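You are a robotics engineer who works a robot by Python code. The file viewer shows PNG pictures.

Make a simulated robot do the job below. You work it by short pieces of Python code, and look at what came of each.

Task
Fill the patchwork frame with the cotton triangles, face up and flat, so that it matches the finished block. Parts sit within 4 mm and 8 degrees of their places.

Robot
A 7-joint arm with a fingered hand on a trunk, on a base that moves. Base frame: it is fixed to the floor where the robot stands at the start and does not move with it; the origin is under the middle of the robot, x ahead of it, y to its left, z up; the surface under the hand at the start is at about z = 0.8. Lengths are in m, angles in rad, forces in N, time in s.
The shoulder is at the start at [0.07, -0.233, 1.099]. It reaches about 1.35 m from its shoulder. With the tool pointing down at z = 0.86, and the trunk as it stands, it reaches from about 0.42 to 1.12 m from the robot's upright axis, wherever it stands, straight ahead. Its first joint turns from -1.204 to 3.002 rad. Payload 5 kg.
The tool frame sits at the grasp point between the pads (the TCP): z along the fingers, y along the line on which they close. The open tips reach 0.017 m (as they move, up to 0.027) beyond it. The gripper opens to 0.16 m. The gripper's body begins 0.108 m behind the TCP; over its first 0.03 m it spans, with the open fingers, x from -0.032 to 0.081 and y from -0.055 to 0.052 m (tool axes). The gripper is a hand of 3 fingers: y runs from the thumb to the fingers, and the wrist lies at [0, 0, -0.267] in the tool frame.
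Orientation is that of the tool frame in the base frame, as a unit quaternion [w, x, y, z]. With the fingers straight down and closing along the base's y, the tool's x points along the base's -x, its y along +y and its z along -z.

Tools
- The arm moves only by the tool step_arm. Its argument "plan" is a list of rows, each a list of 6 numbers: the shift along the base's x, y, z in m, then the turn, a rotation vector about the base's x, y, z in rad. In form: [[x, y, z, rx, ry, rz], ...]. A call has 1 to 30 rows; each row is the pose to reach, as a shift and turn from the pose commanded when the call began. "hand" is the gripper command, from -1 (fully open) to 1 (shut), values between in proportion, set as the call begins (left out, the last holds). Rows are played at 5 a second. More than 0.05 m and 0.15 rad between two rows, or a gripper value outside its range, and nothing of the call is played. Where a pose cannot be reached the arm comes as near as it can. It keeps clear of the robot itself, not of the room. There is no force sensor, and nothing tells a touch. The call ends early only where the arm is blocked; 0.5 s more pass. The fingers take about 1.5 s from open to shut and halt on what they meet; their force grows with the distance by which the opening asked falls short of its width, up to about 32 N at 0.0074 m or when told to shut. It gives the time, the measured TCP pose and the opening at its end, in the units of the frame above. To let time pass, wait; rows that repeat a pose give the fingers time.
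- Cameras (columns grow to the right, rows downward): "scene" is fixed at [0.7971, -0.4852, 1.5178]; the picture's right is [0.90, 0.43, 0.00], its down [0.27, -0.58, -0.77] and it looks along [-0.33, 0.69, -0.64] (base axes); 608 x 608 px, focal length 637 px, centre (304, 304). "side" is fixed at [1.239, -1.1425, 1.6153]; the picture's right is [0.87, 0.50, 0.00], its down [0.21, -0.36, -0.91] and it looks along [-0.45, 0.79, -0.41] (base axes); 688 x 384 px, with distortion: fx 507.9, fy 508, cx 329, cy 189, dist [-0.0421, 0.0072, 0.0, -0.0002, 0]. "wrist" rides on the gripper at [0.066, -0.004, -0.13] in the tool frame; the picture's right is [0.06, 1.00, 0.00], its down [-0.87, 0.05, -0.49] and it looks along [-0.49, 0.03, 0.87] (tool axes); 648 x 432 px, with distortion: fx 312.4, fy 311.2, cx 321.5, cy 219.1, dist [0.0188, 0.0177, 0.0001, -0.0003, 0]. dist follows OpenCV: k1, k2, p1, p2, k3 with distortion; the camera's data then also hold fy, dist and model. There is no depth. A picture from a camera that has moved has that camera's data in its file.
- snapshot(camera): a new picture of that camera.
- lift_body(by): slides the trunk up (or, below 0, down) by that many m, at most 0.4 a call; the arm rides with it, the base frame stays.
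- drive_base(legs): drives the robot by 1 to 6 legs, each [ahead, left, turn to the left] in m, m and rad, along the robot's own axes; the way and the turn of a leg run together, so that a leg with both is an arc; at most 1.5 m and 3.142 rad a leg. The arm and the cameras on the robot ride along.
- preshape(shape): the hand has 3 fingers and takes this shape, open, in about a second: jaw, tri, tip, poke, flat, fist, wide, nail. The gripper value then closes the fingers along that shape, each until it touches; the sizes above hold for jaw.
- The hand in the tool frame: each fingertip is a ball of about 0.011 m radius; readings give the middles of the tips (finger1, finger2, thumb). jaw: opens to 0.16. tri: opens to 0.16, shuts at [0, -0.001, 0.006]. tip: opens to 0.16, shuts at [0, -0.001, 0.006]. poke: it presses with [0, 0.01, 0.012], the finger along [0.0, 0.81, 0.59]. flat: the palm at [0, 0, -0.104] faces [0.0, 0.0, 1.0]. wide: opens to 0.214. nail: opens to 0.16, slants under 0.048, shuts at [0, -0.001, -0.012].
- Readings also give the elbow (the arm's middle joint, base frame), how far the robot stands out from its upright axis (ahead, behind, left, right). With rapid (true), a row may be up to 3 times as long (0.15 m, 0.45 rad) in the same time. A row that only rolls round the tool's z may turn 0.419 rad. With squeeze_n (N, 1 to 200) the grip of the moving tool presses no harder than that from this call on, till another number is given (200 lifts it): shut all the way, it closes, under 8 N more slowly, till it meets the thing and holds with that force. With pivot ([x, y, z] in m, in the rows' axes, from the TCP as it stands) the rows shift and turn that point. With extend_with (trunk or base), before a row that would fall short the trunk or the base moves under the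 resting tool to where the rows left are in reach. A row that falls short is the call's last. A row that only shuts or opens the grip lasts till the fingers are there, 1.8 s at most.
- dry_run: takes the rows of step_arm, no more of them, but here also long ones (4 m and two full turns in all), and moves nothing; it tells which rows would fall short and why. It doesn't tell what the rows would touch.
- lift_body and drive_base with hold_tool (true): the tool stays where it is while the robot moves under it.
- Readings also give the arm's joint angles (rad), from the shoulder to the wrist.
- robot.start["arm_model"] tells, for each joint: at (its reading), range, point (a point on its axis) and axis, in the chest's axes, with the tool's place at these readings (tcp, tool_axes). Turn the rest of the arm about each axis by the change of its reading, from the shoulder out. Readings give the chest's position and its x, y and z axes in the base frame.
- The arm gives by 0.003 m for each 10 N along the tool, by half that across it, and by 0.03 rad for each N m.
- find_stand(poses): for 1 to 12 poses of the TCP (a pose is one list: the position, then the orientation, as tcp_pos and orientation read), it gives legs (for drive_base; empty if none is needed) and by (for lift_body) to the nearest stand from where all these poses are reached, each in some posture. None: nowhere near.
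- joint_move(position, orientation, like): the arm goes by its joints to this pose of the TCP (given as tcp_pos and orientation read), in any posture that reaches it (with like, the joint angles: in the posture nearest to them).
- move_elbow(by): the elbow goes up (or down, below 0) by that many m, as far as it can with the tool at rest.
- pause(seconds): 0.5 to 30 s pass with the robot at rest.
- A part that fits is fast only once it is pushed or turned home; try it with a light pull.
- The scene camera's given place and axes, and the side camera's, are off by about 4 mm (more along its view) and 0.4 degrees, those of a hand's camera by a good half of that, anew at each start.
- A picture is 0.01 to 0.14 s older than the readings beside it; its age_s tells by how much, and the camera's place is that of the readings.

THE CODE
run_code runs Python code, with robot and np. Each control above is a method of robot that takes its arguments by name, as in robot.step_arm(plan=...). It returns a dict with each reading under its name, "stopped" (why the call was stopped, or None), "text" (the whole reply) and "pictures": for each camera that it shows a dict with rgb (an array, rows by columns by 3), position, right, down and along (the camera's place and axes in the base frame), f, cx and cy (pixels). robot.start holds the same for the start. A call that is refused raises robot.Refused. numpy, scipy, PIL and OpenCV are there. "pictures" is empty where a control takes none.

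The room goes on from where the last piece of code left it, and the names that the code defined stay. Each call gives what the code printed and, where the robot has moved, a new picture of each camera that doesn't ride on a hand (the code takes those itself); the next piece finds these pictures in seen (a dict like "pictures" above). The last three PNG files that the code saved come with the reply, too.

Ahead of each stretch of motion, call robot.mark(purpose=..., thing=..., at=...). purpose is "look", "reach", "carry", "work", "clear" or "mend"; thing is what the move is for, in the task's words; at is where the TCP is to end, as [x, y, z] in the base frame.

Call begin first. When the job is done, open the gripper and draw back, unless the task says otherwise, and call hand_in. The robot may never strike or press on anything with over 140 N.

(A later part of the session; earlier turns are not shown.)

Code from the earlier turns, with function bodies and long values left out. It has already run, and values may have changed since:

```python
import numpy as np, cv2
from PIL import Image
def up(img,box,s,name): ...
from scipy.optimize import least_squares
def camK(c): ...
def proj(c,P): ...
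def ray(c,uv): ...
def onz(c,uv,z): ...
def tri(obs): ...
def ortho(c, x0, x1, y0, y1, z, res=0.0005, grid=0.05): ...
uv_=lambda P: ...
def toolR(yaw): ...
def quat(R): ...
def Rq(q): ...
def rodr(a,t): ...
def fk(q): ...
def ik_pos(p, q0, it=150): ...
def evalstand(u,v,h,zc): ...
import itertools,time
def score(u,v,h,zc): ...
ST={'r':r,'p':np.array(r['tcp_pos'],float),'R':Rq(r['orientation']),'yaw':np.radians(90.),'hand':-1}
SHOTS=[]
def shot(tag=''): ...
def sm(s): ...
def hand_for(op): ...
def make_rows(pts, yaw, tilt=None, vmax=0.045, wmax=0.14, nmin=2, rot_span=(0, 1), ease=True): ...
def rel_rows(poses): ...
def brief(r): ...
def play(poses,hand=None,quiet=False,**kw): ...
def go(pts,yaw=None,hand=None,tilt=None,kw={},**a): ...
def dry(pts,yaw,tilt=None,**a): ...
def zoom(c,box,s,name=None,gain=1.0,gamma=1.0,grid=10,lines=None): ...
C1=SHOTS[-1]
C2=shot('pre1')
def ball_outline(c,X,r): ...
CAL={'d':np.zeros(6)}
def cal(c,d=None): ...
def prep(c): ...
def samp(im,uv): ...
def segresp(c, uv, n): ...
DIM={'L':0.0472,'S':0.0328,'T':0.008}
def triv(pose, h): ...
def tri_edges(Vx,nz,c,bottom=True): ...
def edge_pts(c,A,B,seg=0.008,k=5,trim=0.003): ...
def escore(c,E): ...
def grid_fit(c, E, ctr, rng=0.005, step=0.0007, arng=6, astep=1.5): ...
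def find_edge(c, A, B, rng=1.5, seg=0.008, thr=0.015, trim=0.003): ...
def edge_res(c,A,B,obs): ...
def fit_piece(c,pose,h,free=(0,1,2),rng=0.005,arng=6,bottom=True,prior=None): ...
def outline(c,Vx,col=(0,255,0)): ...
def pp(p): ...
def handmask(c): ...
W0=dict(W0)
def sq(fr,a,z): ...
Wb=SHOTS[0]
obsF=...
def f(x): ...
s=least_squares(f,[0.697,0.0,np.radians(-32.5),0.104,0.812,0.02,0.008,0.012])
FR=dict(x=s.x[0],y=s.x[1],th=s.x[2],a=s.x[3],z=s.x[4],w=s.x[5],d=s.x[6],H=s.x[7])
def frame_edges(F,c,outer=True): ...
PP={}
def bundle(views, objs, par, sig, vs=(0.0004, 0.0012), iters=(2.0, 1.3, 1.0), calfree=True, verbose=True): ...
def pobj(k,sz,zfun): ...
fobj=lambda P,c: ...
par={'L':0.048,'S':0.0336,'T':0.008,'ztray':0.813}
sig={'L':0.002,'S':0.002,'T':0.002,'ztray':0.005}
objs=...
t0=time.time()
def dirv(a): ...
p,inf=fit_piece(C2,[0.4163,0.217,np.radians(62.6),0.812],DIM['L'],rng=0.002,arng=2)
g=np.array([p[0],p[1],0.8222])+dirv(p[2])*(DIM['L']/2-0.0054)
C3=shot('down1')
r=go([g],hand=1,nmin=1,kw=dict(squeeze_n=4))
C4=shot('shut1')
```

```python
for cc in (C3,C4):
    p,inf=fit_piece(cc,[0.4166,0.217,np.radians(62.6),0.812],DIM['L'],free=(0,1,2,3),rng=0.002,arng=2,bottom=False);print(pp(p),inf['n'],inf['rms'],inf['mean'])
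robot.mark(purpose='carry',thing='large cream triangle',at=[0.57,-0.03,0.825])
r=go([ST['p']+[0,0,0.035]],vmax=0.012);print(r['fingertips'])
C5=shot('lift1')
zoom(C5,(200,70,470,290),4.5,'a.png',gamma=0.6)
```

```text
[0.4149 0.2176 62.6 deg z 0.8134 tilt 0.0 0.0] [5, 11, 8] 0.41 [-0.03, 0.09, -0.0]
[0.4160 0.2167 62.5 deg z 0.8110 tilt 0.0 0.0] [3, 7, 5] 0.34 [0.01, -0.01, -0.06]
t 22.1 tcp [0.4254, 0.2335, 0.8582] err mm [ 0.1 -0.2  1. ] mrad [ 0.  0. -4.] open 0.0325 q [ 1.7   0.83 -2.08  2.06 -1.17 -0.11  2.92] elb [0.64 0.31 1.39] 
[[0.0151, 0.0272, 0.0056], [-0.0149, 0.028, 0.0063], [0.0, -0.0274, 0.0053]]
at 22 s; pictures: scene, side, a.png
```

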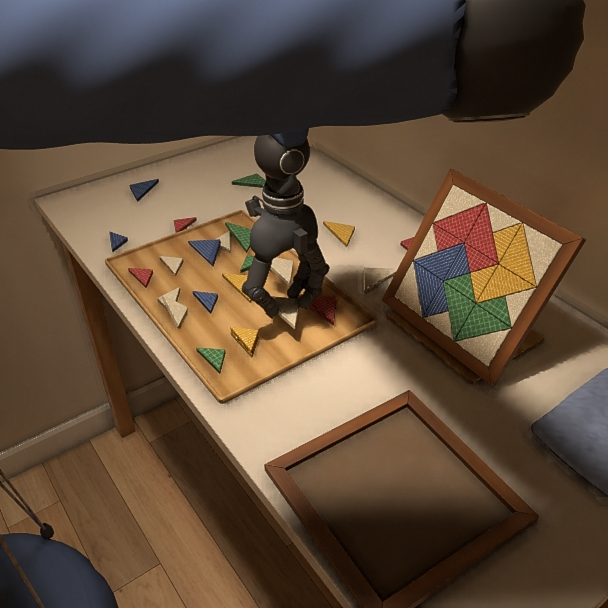

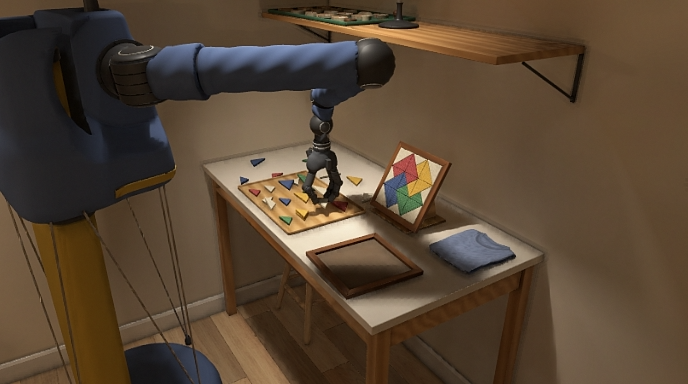

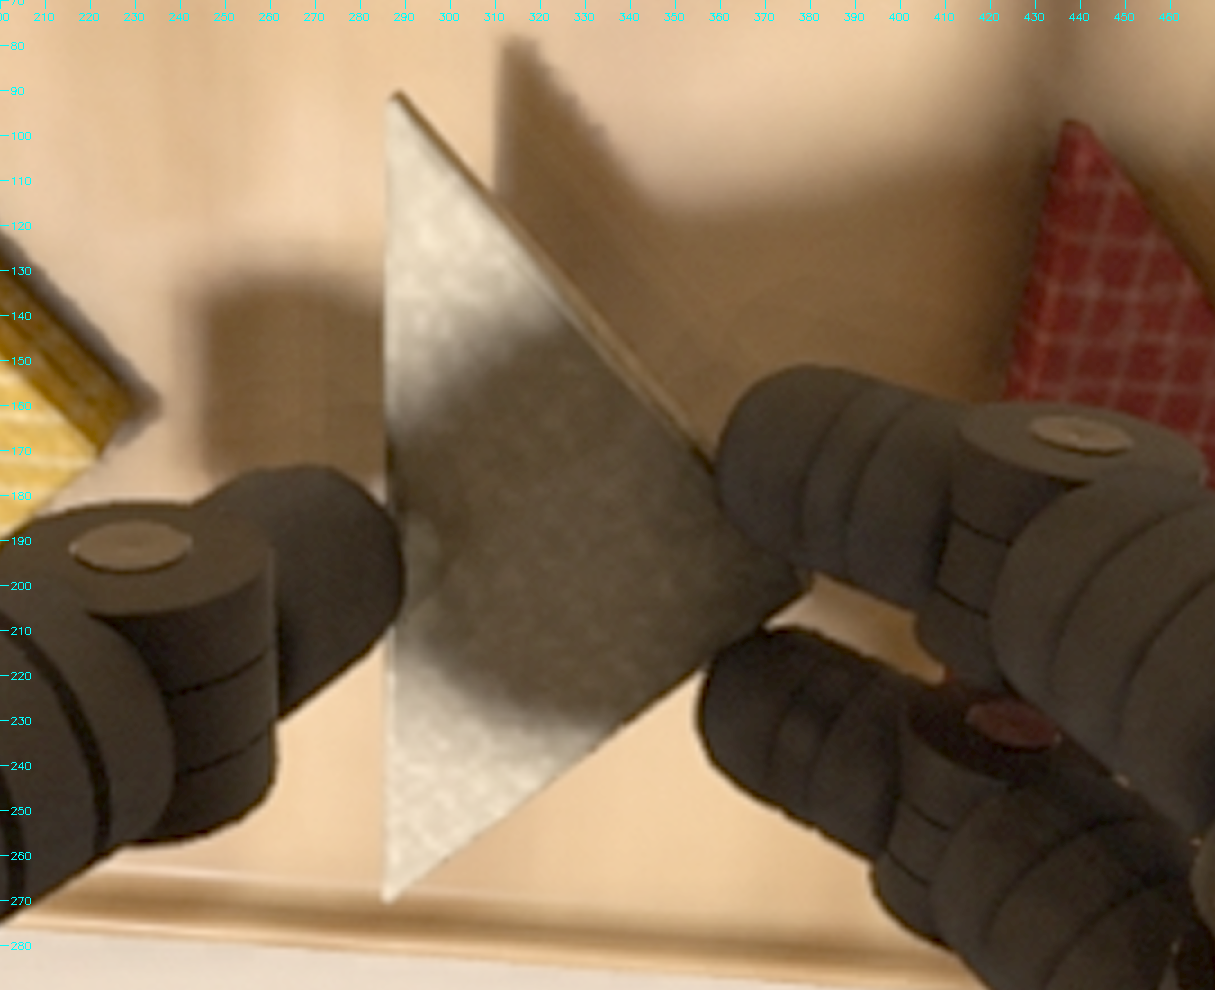

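```python
ST['p']=ST['p']+np.array([0,0,0.0008])
CELL=0.070
SL={}  # slot: (size, colour, apex node, middle of the long side) in (col,row)
def addslot(n,sz,col,ap,mid): SL[n]=dict(sz=sz,col=col,ap=np.array(ap,float),mid=np.array(mid,float))
addslot('cTL','L','c',(0,0),(.5,.5));addslot('cTR','L','c',(3,0),(2.5,.5));addslot('cBR','L','c',(3,3),(2.5,2.5));addslot('cBL','L','c',(0,3),(.5,2.5))
addslot('rTL','L','r',(1,1),(.5,.5));addslot('yTR','L','y',(2,1),(2.5,.5));addslot('gBR','L','g',(2,2),(2.5,2.5));addslot('bBL','L','b',(1,2),(.5,2.5))
addslot('rT','L','r',(1,1),(1.5,.5));addslot('yR','L','y',(2,1),(2.5,1.5));addslot('gB','L','g',(2,2),(1.5,2.5));addslot('bL','L','b',(1,2),(.5,1.5))
addslot('cT','S','c',(1.5,.5),(1.5,0));addslot('cR','S','c',(2.5,1.5),(3,1.5));addslot('cB','S','c',(1.5,2.5),(1.5,3));addslot('cLf','S','c',(.5,1.5),(0,1.5))
addslot('yT','S','y',(1.5,.5),(2,.5));addslot('gR','S','g',(2.5,1.5),(2.5,2));addslot('bB','S','b',(1.5,2.5),(1,2.5));addslot('rLf','S','r',(.5,1.5),(.5,1))
addslot('rC','S','r',(1.5,1.5),(1.5,1));addslot('yC','S','y',(1.5,1.5),(2,1.5));addslot('gC','S','g',(1.5,1.5),(1.5,2));addslot('bC','S','b',(1.5,1.5),(1,1.5))
def f2w(ab): return np.array([FR['x'],FR['y'],FR['z']])+rodr([0,0,1.],FR['th'])@np.array([ab[0],ab[1],0])
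def w2f(P): return ((np.asarray(P)[...,:2]-[FR['x'],FR['y']])@rodr([0,0,1.],FR['th'])[:2,:2])
def nominal(n,off=(0,0)):
    s=SL[n];cv=lambda q:np.array([(q[0]-1.5)*CELL,(1.5-q[1])*CELL]);a,m=cv(s['ap']),cv(s['mid']);H=np.linalg.norm(a-m);d=(a-m)/H
    e=(H-DIM[s['sz']])/(1+np.sqrt(2));P=f2w(m+d*e+np.array(off))
    return np.array([P[0],P[1],FR['th']+np.arctan2(d[1],d[0]),FR['z'],0,0])
def tcp_for(p,sz,z): 
    g=np.array([p[0],p[1],z])+dirv(p[2])*(DIM[sz]/2-0.0054);return g
n=nominal('cTL');g=tcp_for(n,'L',0.845);print(pp(n),g)
r=go([[0.47,0.2,0.90],[g[0]-0.02,g[1],0.90],g],n[2]);print(r['fingertips'])
C6=shot('hover1')
zoom(C6,(0,0,648,432),2.3,'a.png',gamma=0.6,grid=50,lines=[outline(C6,sq([FR['x'],FR['y'],FR['th']],FR['a'],FR['z']))])
```

```text
[0.6777 0.0967 102.4 deg z 0.8120 tilt 0.0 0.0] [0.6737 0.115  0.845 ]
t 24.5 tcp [0.674, 0.1167, 0.8439] err mm [ 0.3  1.7 -1.1] mrad [-0.  4. -3.] open 0.0324 q [ 1.74  1.27 -2.14  1.93 -1.17 -0.09  1.67] elb [0.81 0.13 1.38] 
[[0.0155, 0.0251, 0.0055], [-0.0149, 0.028, 0.0063], [0.0, -0.0274, 0.0053]]
at 24 s; pictures: scene, side, a.png
```

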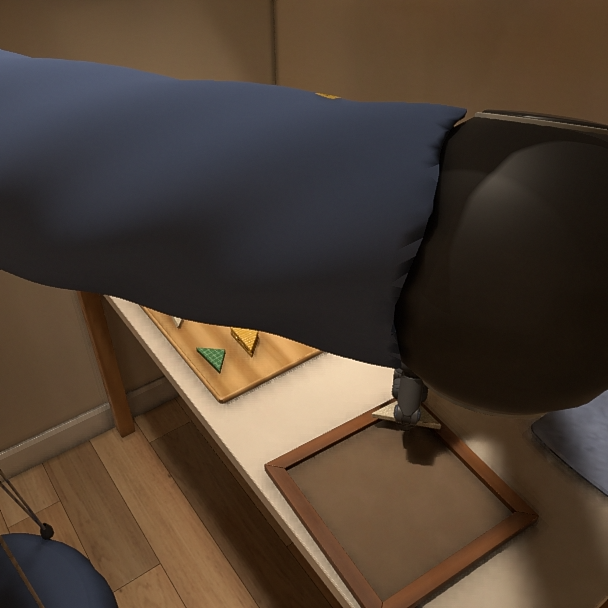

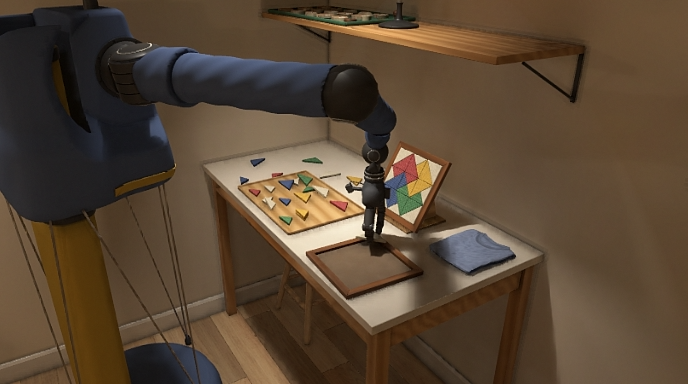

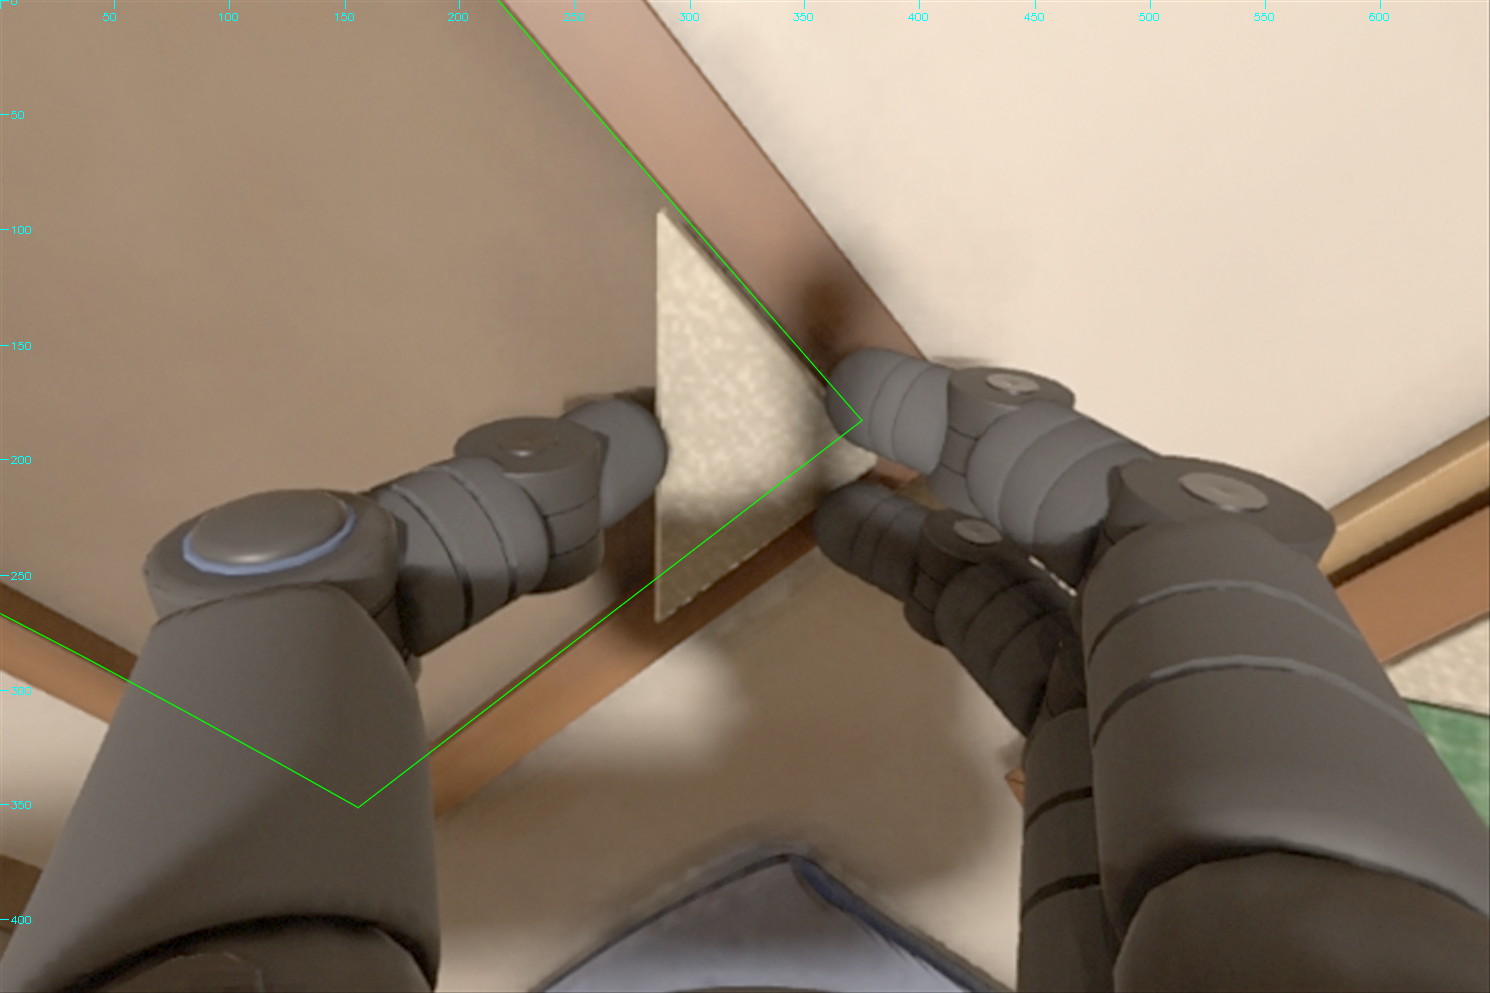

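```python
def piece_verts(p,h):
    Vx,nz=triv(p,h);return np.r_[Vx,Vx-nz*DIM['T']]
def frame_verts(F):
    fr=[F['x'],F['y'],F['th']]
    return np.r_[sq(fr,F['a'],F['z']),sq(fr,F['a'],F['z']-F['d']),sq(fr,F['a']+F['w'],F['z']),sq(fr,F['a']+F['w'],F['z']-F['H'])]
def wall_px(c,A,B,A2,out):
    # seen width of the wall under edge AB in px (negative: hidden)
    m=(A+B)/2;a=proj(c,m);b=proj(c,m+(B-A)*0.02)-a;b/=np.linalg.norm(b)+1e-9;d=proj(c,m+A2-A)-a
    wpx=abs(d[0]*b[1]-d[1]*b[0]);return wpx if out@(np.array(c['position'])-m)>0 else -wpx
def pick_edges(c,Vx,kind,bottom=True):
    E=[]
    if kind=='F': L=[(o+i,o+(i+1)%4,4,s) for o,s in ((0,-1),(8,1)) for i in range(4)]
    else: L=[(i,(i+1)%3,3,1) for i in range(3)]
    for i,j,k,s in L:
        out=np.cross(Vx[j]-Vx[i],[0,0,1.])*s;wp=wall_px(c,Vx[i],Vx[j],Vx[i+k],out)
        E.append((i,j,1.0 if (wp<0.3 or wp>3.5) else 0.35))
        if bottom and wp>4.5 and kind=='F': E.append((i+k,j+k,0.3))
    return E
def with_mask(c,polys,grow=2):
    o=dict(prep(c));m=o['mask'].copy()
    for P_ in polys:
        t=np.zeros_like(m);cv2.fillConvexPoly(t,cv2.convexHull(np.round(proj(cal(c),P_)).astype(np.int32)),1);m|=cv2.dilate(t,np.ones((2*grow+1,2*grow+1),np.uint8))
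    o['mask']=m;return o
def solve(views,objs,par,sig,vsig,iters=(2.0,1.3,1.0),calsig=None,nfev=6,edgefilter=None):
    # objs: (name, kind, verts(par), view indices)
    names=list(sig);nn=len(names);nv=len(views);vsig=np.broadcast_to(np.array(vsig,float),(nv,6))
    x=np.r_[[par[n] for n in names],CAL['d'],np.concatenate([v.get('dv',np.zeros(6)) for v in views])]
    xp=np.r_[[par[n] for n in names],np.zeros(6) if calsig is not None else CAL['d'],np.zeros(6*nv)]
    sg=np.r_[[sig[n] for n in names],calsig if calsig is not None else [1e-7]*6,vsig.ravel()]
    fr=np.where(sg>2e-7)[0]
    def unpack(x):
        P=dict(par);P.update(zip(names,x[:nn]));return P,[cal(v,x[nn:nn+6]+x[nn+6+6*i:nn+12+6*i]) for i,v in enumerate(views)]
    for rg in iters:
        P,cs=unpack(x);Vs=[o[2](P) for o in objs];off=np.r_[0,np.cumsum([len(v) for v in Vs])];OB=[[] for _ in views]
        for k,(nm,kind,fn,vi) in enumerate(objs):
            for i in vi:
                for a,b,wt in pick_edges(cs[i],Vs[k],kind):
                    if edgefilter: wt*=edgefilter(nm,a,b,i)
                    if wt<=0: continue
                    o=find_edge(cs[i],Vs[k][a],Vs[k][b],rg)
                    for t,uv,st in o: OB[i].append((off[k]+a,off[k]+b,t,uv[0],uv[1],wt*np.sqrt(min(1,7/len(o)))*min(1,np.sqrt(st/0.05)),k))
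        OB=[np.array(o).reshape(-1,7) for o in OB]
        def raw(x):
            P,cs=unpack(x);Va=np.concatenate([o[2](P) for o in objs]);R_=[]
            for c,o in zip(cs,OB):
                A=Va[o[:,0].astype(int)];D=Va[o[:,1].astype(int)]-A;Q=A+D*o[:,2:3];ab=proj(c,np.stack([Q,Q+D*0.01]));b=ab[1]-ab[0];b/=np.linalg.norm(b,axis=1)[:,None]+1e-12
                e=o[:,3:5]-ab[0];R_.append(e[:,0]*b[:,1]-e[:,1]*b[:,0])
            return np.concatenate(R_)
        Wt=np.concatenate([o[:,5] for o in OB]);r0=raw(x);J=np.zeros((len(r0),len(fr)))
        for j,k in enumerate(fr):
            x2=x.copy();x2[k]+=1e-5;J[:,j]=(raw(x2)-r0)/1e-5*sg[k]
        z0=((x-xp)/sg)[fr];dz=np.zeros(len(fr))
        for _ in range(12):
            rr=r0+J@dz;w2=Wt**2/0.35**2/(1+(rr/0.5)**2);Hs=J.T@(J*w2[:,None])+np.eye(len(fr));dz=np.linalg.solve(Hs,-J.T@(w2*r0)-z0)
        x[fr]+=dz*sg[fr]
    sd=np.zeros(len(x));sd[fr]=np.sqrt(np.diag(np.linalg.inv(Hs)))*sg[fr];P,cs=unpack(x);rr=raw(x);O=np.concatenate(OB)
    return dict(P=P,sd=dict(zip(names,sd[:nn])),cal=x[nn:nn+6],calsd=sd[nn:nn+6],dv=x[nn+6:].reshape(-1,6),dvsd=sd[nn+6:].reshape(-1,6),cs=cs,rms=np.sqrt(np.mean(rr**2)),res=rr,O=O,off=off,OB=OB)
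def Fof(P): return {k:P['F'+k] for k in FR}
def addF(par,sig,s=1):
    for k in FR: par['F'+k]=FR[k];sig['F'+k]=s*(0.02 if k=='th' else 0.003)
def addP(par,sig,k,p,sp=0.003,sa=0.04,sz=None,st=None):
    for j,n in enumerate(['x','y','th','z','a','b']):
        par[k+'.'+n]=p[j];s=[sp,sp,sa,sz,st,st][j]
        if s: sig[k+'.'+n]=s
def getP(P,k): return np.array([P[k+'.'+n] for n in ['x','y','th','z','a','b']])
def held_guess(c,sz,zt=0.012):
    y=c['Rt'][:,1];th=np.arctan2(y[1],y[0]);m=c['tcp']+c['Rt']@[0,-(DIM[sz]/2-0.0054),zt];return np.array([m[0],m[1],th,m[2],0,0])
hp,inf=fit_piece(C6,held_guess(C6,'L'),DIM['L'],free=(0,1,2,3),rng=0.003,arng=3,bottom=False);print(pp(hp),inf['n'],inf['rms'],inf['mean'])
print('in tool',C6['Rt'].T@(hp[[0,1,3]]-C6['tcp']))
par={'L':DIM['L'],'S':DIM['S'],'ztray':0.812};sig={'L':0.002,'S':0.002,'ztray':0.004};addF(par,sig);par['Fd']=0.008;par['FH']=0.012
for k,p in PP.items(): addP(par,sig,k,p)
def pv(k,sz,zf): return lambda P:piece_verts([P[k+'.x'],P[k+'.y'],P[k+'.th'],zf(P)],P[sz])
par['cL.x'],par['cL.y']=0.4162,0.217;par['gS.x'],par['gS.y']=0.3526,0.1015;par['rL.x']=0.454
views=[prep(W0),prep(Wb),prep(C1),prep(C2),prep(C3),with_mask(C6,[piece_verts(hp,DIM['L'])])]
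objs=[('F','F',lambda P:frame_verts(Fof(P)),[0,1,2,5]),('cL','P',pv('cL','L',lambda P:P['ztray']),[2,3,4]),('gS','P',pv('gS','S',lambda P:P['ztray']),[2,3]),('yS','P',pv('yS','S',lambda P:P['ztray']+0.008),[2,3,4]),('rL','P',pv('rL','L',lambda P:P['ztray']),[0,1,2,3])]
t0=time.time();s=solve(views,objs,par,sig,[0.0004]*3+[0.0015]*3,iters=(3,2,1.3,1),calsig=[0.002]*3+[0.004]*3);print(time.time()-t0)
print({k:(round(s['P'][k],4),round(v,4)) for k,v in s['sd'].items() if '.' not in k});print(s['cal']*1e3,s['calsd']*1e3,s['rms']);print(np.round(s['dv']*1e3,1))
cc=s['cs'][5];Vf=frame_verts(Fof(s['P']));ol=lambda c,Q,col=(0,255,0):(proj(c,np.concatenate([Q[i]+(Q[(i+1)%len(Q)]-Q[i])*np.linspace(0,1,20)[:,None] for i in range(len(Q))])),col)
zoom(C6,(170,0,430,360),4,'a.png',gamma=0.6,grid=50,lines=[ol(cc,Vf[:4]),ol(cc,Vf[8:12]),outline(C6,triv(hp,DIM['L'])[0],(255,0,0))])
```

```text
[0.6769 0.0983 102.0 deg z 0.8349 tilt 0.0 0.0] [4, 6, 5] 0.2 [0.03, -0.0, -0.01]
in tool [ 0.0011 -0.0186  0.009 ]
2.752471685409546
{'L': (np.float64(0.05), np.float64(0.0002)), 'S': (np.float64(0.0337), np.float64(0.0002)), 'ztray': (np.float64(0.8129), np.float64(0.0016)), 'Fx': (np.float64(0.6986), np.float64(0.0011)), 'Fy': (np.float64(-0.0001), np.float64(0.0009)), 'Fth': (np.float64(-0.5655), np.float64(0.0026)), 'Fa': (np.float64(0.1057), np.float64(0.0002)), 'Fz': (np.float64(0.8125), np.float64(0.0016)), 'Fw': (np.float64(0.0195), np.float64(0.0001)), 'Fd': (np.float64(0.0085), np.float64(0.0004)), 'FH': (np.float64(0.0124), np.float64(0.0007))}
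[ 0.0745 -0.9222  0.0422 -1.4087 -0.3592 -2.901 ] [0.8661 1.0775 1.4312 1.1248 1.7877 2.2272] 0.27608884322489247
[[ 0.1 -0.2  0.1 -0.2  0.6  0.5]
 [-0.1 -0.1  0.1  1.1  0.9 -1.3]
 [-0.  -0.3 -0.6 -0.1 -0.7 -0.6]
 [ 0.   0.   0.2  0.  -0.9  0.3]
 [ 0.2  0.4  0.1 -1.2  0.2  0.5]
 [-0.2  0.   0.1  0.2 -0.1  0.2]]
at 24 s; pictures: a.png
```

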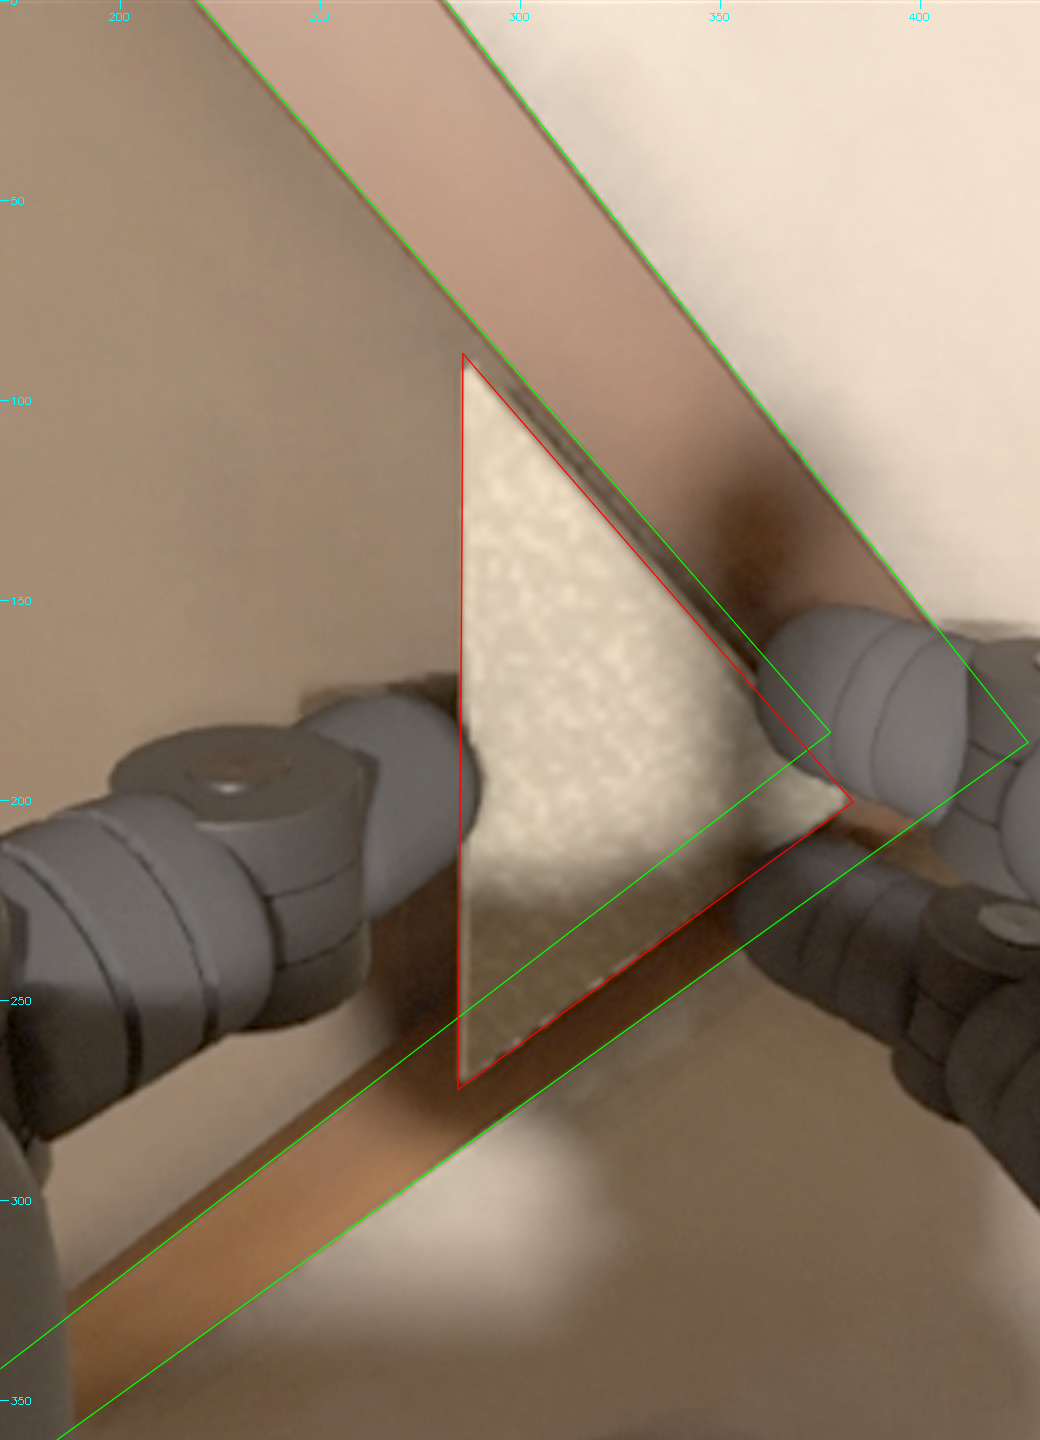

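```python
a=zoom(C5,(275,82,325,132),10,gamma=0.7);b=zoom(C6,(275,82,325,132),10,gamma=0.7);c_=zoom(C5,(275,230,325,280),10,gamma=0.7);d_=zoom(C6,(345,175,395,225),10,gamma=0.7)
e_=zoom(C2,(22,78,72,128),10,gamma=0.7);f_=zoom(C2,(90,125,140,175),10,gamma=0.7)
Image.fromarray(np.vstack([np.hstack([a,b,e_]),np.hstack([c_,d_,f_])])).save('a.png')
import matplotlib;matplotlib.use('Agg');import matplotlib.pyplot as plt
def profile(c,A,B,t0=0.15,t1=0.45,rng=0.004):
    o=np.linspace(-rng,rng,65);n=np.cross(B-A,[0,0,1.]);n/=np.linalg.norm(n);t=np.linspace(t0,t1,40)
    Pp=A+(B-A)*t[None,:,None]+o[:,None,None]*n;uv=proj(c,Pp).astype(np.float32)
    return o*1e3,cv2.remap(c['rgb'].astype(np.float32),uv[...,0],uv[...,1],cv2.INTER_CUBIC).mean(1)
fig,ax=plt.subplots(2,3,figsize=(15,8))
for row,cc in enumerate((C5,C6)):
    hp_,_=fit_piece(cc,held_guess(cc,'L'),DIM['L'],rng=0.003,arng=3,bottom=False);Vx,_=triv(hp_,DIM['L'])
    for i,(t0_,t1_) in enumerate([(0.45,0.9),(0.05,0.3),(0.6,0.9)]):
        if i==0 and proj(cc,Vx[1])[1]<150 : pass
        o,pr=profile(cc,Vx[i],Vx[(i+1)%3],*([(0.5,0.9),(0.05,0.3),(0.1,0.5)][i]))
        for k,cl in enumerate('rgb'): ax[row,i].plot(o,pr[:,k],cl)
        ax[row,i].grid();ax[row,i].set_title('%d %s'%(i,np.round(proj(cc,(Vx[i]+Vx[(i+1)%3])/2))))
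plt.tight_layout();plt.savefig('b.png',dpi=90);plt.close()
```

```text
Traceback (most recent call last):
  File "code22", line 5, in <module>
    import matplotlib;matplotlib.use('Agg');import matplotlib.pyplot as plt
    ^^^^^^^^^^^^^^^^^
ModuleNotFoundError: No module named 'matplotlib'
at 24 s; pictures: a.png
```

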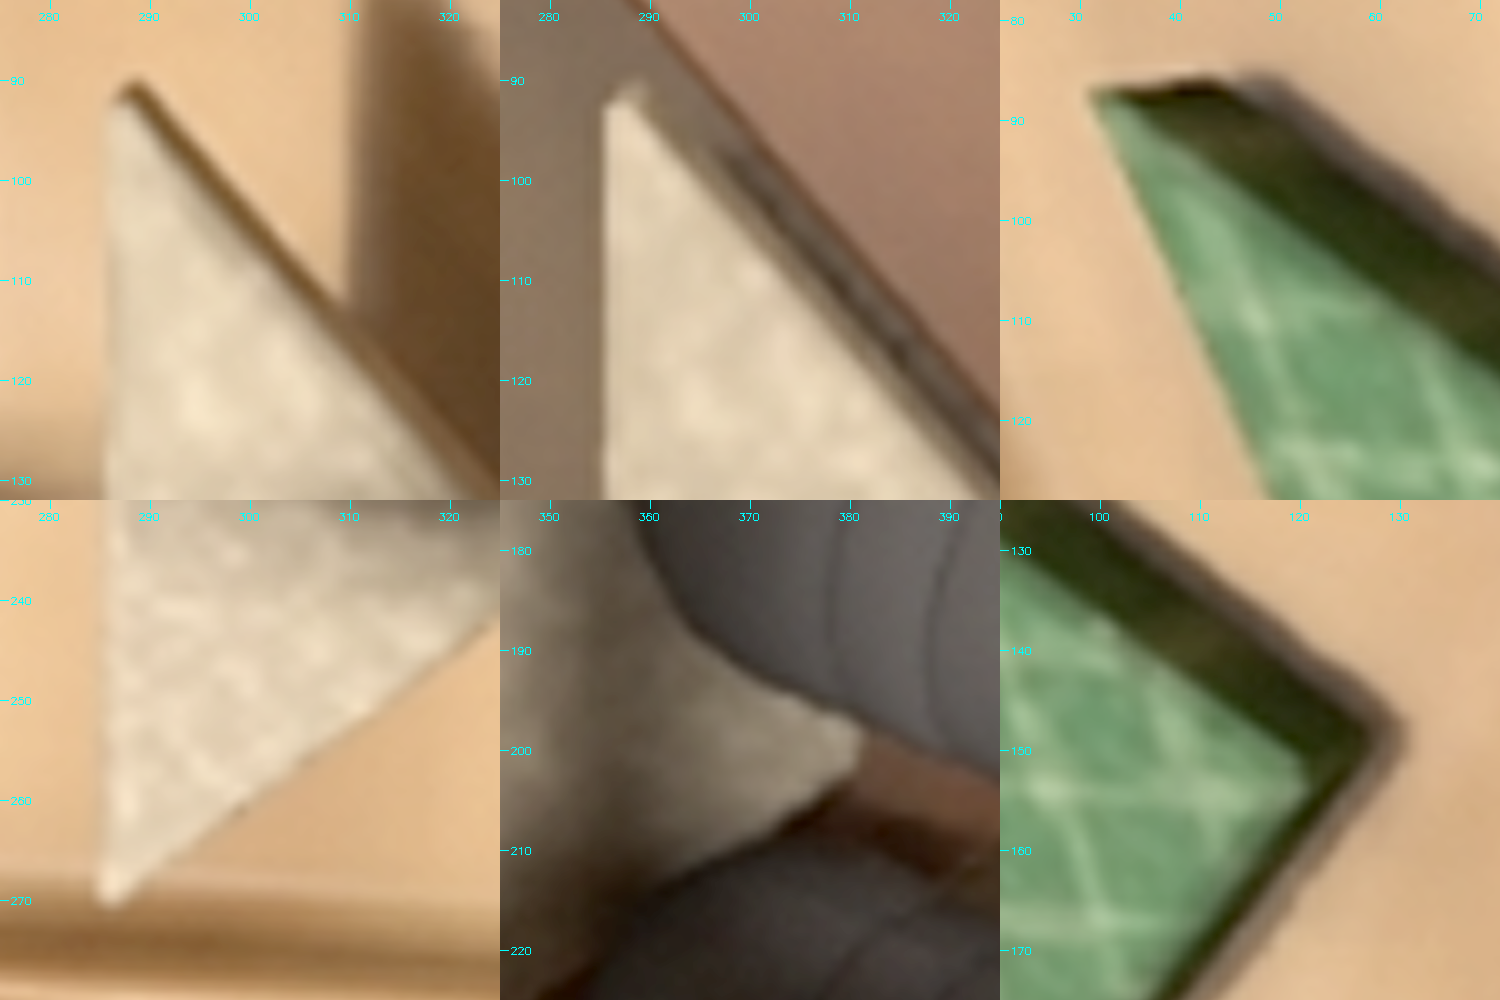

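```python
CAL['d']=s['cal'].copy();FR.update(Fof(s['P']));FR['d']=0.008;FR['H']=0.012;DIM['L']=0.0488
PLACED={}   # slot -> pose of the piece lying there
def locate(c,held=None,new=None,sp=0.0003,vs=(0.0008,0.0006,0.002),iters=(3,2,1.3,1.0),polys=None):
    cm=with_mask(c,([piece_verts(held[0],DIM[held[1]])] if held else [])+(polys or []));cm.pop('dv',None)
    par={};sig={};objs=[('F','F',lambda P:frame_verts(FR),[0])]
    for k,p in PLACED.items():
        if new and k in new: addP(par,sig,k,p,0.002,0.03)
        else: addP(par,sig,k,p,sp,sp/0.04)
        objs.append((k,'P',(lambda k:lambda P:piece_verts(getP(P,k),DIM[SL[k]['sz']]))(k),[0]))
    s=solve([cm],objs,par,sig,[vs[0]]*2+[vs[1]]+[vs[2]]*3,iters=iters)
    return s
def fit_held(c,sz,zt,dv=None,zs=0.0006,guess=None,ts=0.004):
    cc=dict(prep(c));p0=held_guess(c,sz,zt) if guess is None else guess
    if dv is not None:
        d0=CAL['d'].copy();CAL['d']=d0+dv
    try:
        p,inf=fit_piece(cc,p0,DIM[sz],rng=0.003,arng=4.5,bottom=False)
        p,inf=fit_piece(cc,p,DIM[sz],free=(0,1,2,3),rng=0,prior=[0.004,0.004,0.1,zs,ts,ts])
    finally:
        if dv is not None: CAL['d']=d0
    return p,inf
def wrap(a): return (a+np.pi)%(2*np.pi)-np.pi
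def tool_goal(hp,tp,ztop):
    # commanded pose that takes the held piece from hp to tp with its top at ztop
    da=wrap(tp[2]-hp[2]);g=np.r_[tp[:2],0]+rodr([0,0,1.],da)@(ST['p']-np.r_[hp[:2],0]);g[2]=ST['p'][2]+ztop-hp[3]
    return g,ST['yaw']+da
def gaps_rim(p,sz):
    q=w2f(triv(p,DIM[sz])[0]);return np.round((FR['a']-np.abs(q))*1e3,2)
def look_place(c,sz,zt,**k):
    s=locate(c,(held_guess(c,sz,zt),sz),**k);dv=s['dv'][0];hp,inf=fit_held(c,sz,zt,dv)
    print('view',np.round(dv*1e3,1),'rms %.2f'%s['rms'],'held',pp(hp),inf['n'],inf['rms'],inf['mean'],'zt %.4f'%(c['tcp'][2]-hp[3]))
    return s,hp
s6,hp=look_place(C6,'L',0.0118)
print(gaps_rim(hp,'L'))
def corner_target(n,gap):
    t=nominal(n);sg=np.sign(w2f(t[:2]));ap=f2w(sg*(FR['a']-gap));t[:2]=ap[:2]-dirv(t[2])[:2]*DIM['L'];return t
tp=corner_target('cTL',0.0006);print(pp(tp),gaps_rim(tp,'L'))
g,yw=tool_goal(hp,tp,FR['z']+0.0060);print(g,ST['p'],np.degrees(yw))
free=-dirv(tp[2])*0.002
ps=make_rows([g+free+[0,0,0.006]],yw,nmin=2,vmax=0.008);ps+=[(g+free*0.9+[0,0,0.0005],toolR(yw),yw),(g,toolR(yw),yw)]
r=play(ps)
C7=shot('in1');s7,hp7=look_place(C7,'L',0.0118);print(gaps_rim(hp7,'L'))
zoom(C7,(200,50,430,310),5,'a.png',gamma=0.6,grid=50)
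```

```text
view [-0.2 -0.   0.1  0.4  0.1 -0.4] rms 0.23 held [0.6769 0.0980 102.1 deg z 0.8332 tilt 0.0 0.0] [4, 6, 5] 0.2 [-0.01, -0.04, -0.04] zt 0.0107
[[ 0.64 -0.29]
 [ 0.08 68.72]
 [69.65  0.26]]
[0.6768 0.0973 102.6 deg z 0.8125 tilt 0.0 0.0] [[ 0.6   0.6 ]
 [ 0.6  69.61]
 [69.61  0.6 ]]
[0.6734 0.1143 0.8303] [0.6737 0.115  0.845 ] 102.82454188877429
t 25.7 tcp [0.6742, 0.1143, 0.8335] err mm [ 0.8 -0.   3.2] mrad [ 4.  4. -3.] open 0.0325 q [ 1.72  1.26 -2.14  1.92 -1.15 -0.1   1.65] elb [0.8  0.13 1.37] 
view [-0.9  0.7  0.4 -0.2 -0.2 -0.9] rms 0.23 held [0.6771 0.0955 102.4 deg z 0.8212 tilt 0.0 0.0] [5, 7, 5] 0.18 [0.01, 0.03, 0.04] zt 0.0123
[[ 1.92  1.85]
 [ 1.71 70.87]
 [70.93  2.06]]
at 26 s; pictures: scene, side, a.png
```

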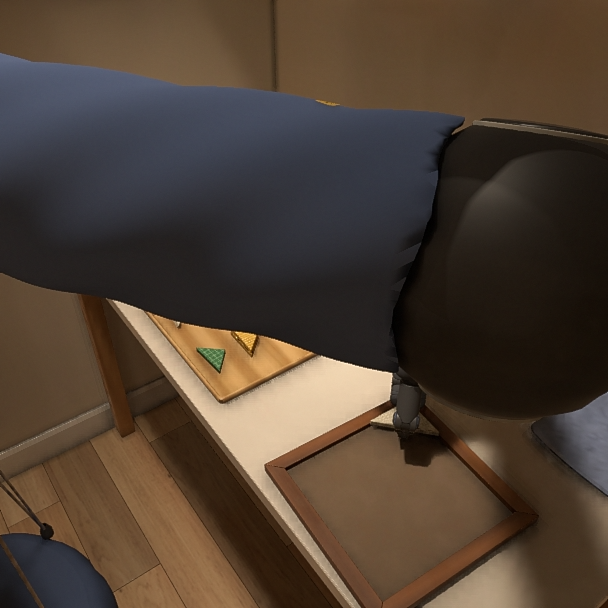

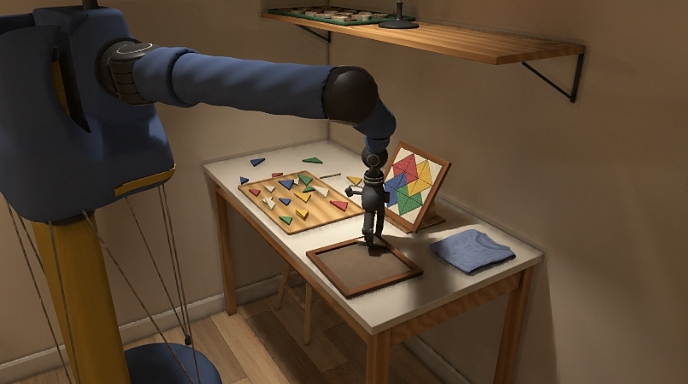

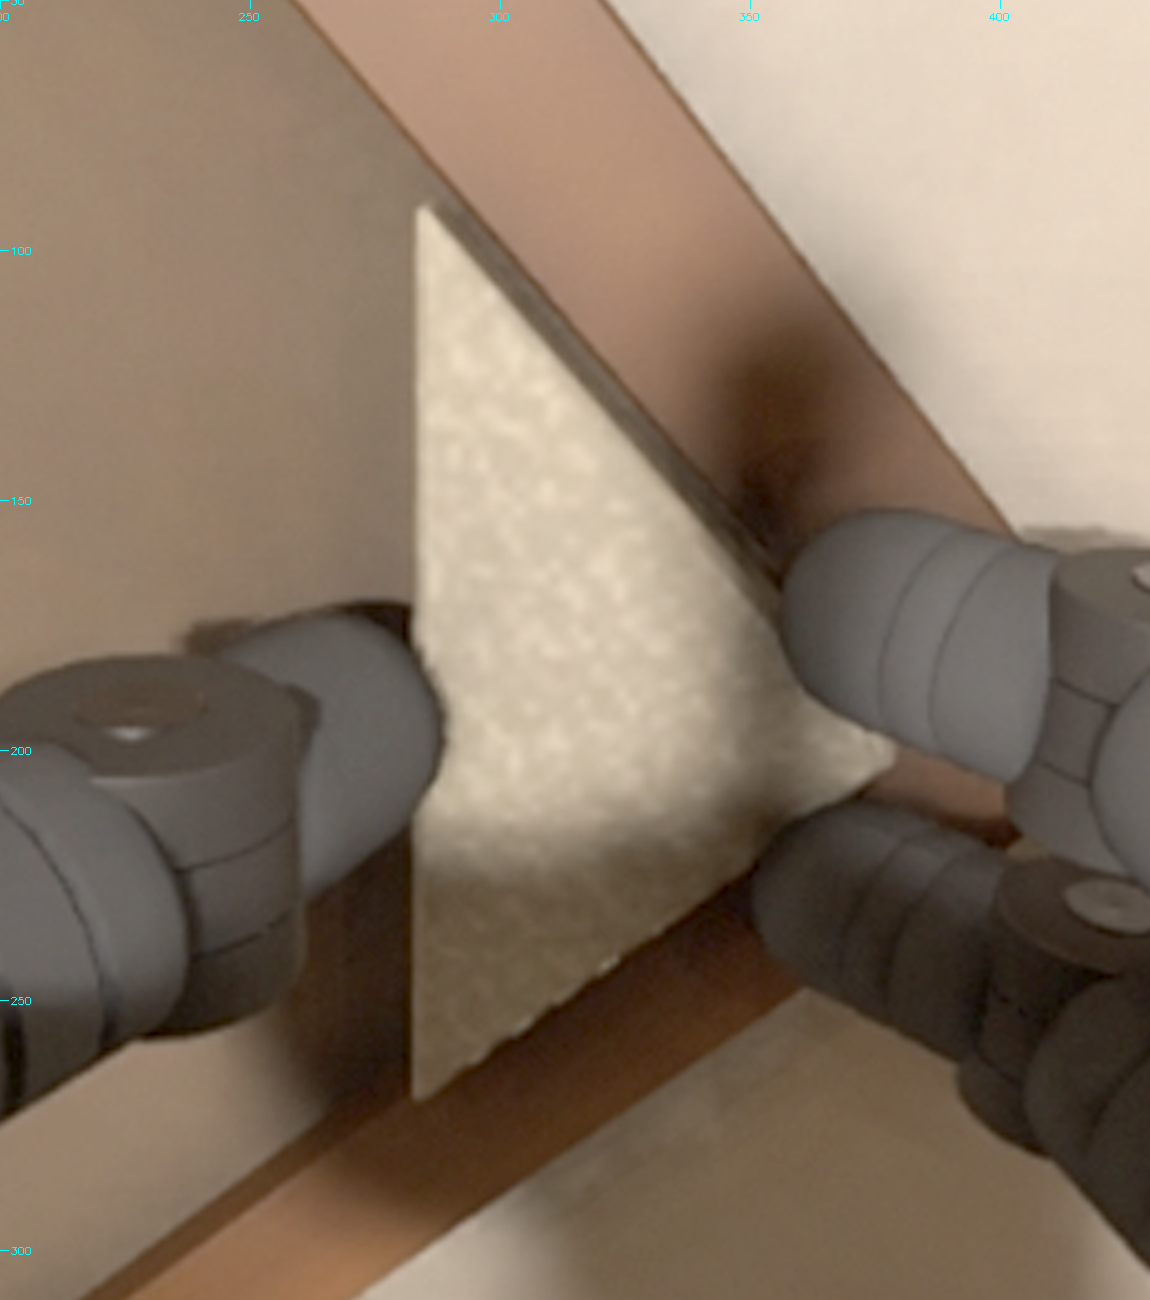

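```python
print(ST['r']['text'])
C7b=shot('in1b');print(C7['position'],C7b['position'])
for cc in SHOTS: print(cc['tag'],cc['tcp'],np.round(cc['tips']*1e3,1).tolist())
a=zoom(C6,(230,130,430,270),5,gamma=0.6,grid=20);b=zoom(C7b,(230,130,430,270),5,gamma=0.6,grid=20)
Image.fromarray(np.vstack([a,b])).save('a.png')
zoom(seen['scene'],(350,370,470,470),9,'b.png',gamma=0.6)
zoom(seen['side'],(335,200,415,265),13,'c.png',gamma=0.6)
```

```text
time_s: 25.7
tcp_pos: [0.6742, 0.1143, 0.8335]
orientation: [-0.002, -0.11, 0.994, 0.002]
opening: 0.0325
shape: jaw
fingertips: [[0.0144, 0.0251, 0.0046], [-0.0141, 0.0257, 0.0045], [-0.0006, -0.0281, 0.0055]]
joint angles: [1.719, 1.265, -2.142, 1.92, -1.148, -0.103, 1.653]
elbow: [0.7723, -0.2594, 1.3724]
joints allow a turn about the tool's z of: [1.396, -4.712]
trunk travel left (down, up): [-0.754, 0.186]
robot x, y, heading: [-0.0356, -0.2803, 1.258]
stands out: [0.674, 0.28, 0.28, 0.859]
chest position: [-0.0239, -0.2797, 1.3624]
chest axes: [[0.3104, 0.9506, -0.0026], [-0.9506, 0.3104, 0.0055], [0.006, 0.0007, 1.0]]
[0.6089 0.0958 0.9624] [0.6089 0.0958 0.9624]
start2 [0.5554 0.1959 1.1015] [[15.5, 90.6, 6.7], [-14.9, 91.0, 5.7], [0.4, -91.8, 5.1]]
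in1 [0.4264 0.2345 0.9596] [[14.5, 46.0, 5.8], [-14.7, 45.8, 6.2], [-0.4, -49.5, 5.0]]
pre1 [0.4243 0.2328 0.8604] [[15.1, 37.2, 6.4], [-14.4, 36.1, 6.2], [0.4, -37.8, 5.2]]
down1 [0.4247 0.2338 0.824 ] [[15.3, 37.1, 6.0], [-14.4, 36.1, 6.2], [0.4, -37.8, 5.2]]
shut1 [0.4249 0.2338 0.8244] [[14.8, 26.2, 6.3], [-14.2, 27.8, 7.0], [-0.3, -29.0, 5.7]]
lift1 [0.4254 0.2335 0.8582] [[15.1, 27.2, 5.6], [-14.9, 28.0, 6.3], [0.0, -27.4, 5.3]]
hover1 [0.674  0.1167 0.8439] [[15.5, 25.1, 5.5], [-14.9, 28.0, 6.3], [0.0, -27.4, 5.3]]
in1 [0.6742 0.1143 0.8335] [[14.4, 25.1, 4.6], [-14.1, 25.7, 4.5], [-0.6, -28.1, 5.5]]
in1b [0.6742 0.1143 0.8335] [[14.4, 25.1, 4.6], [-14.1, 25.7, 4.5], [-0.6, -28.1, 5.5]]
at 26 s; pictures: a.png, b.png, c.png
```

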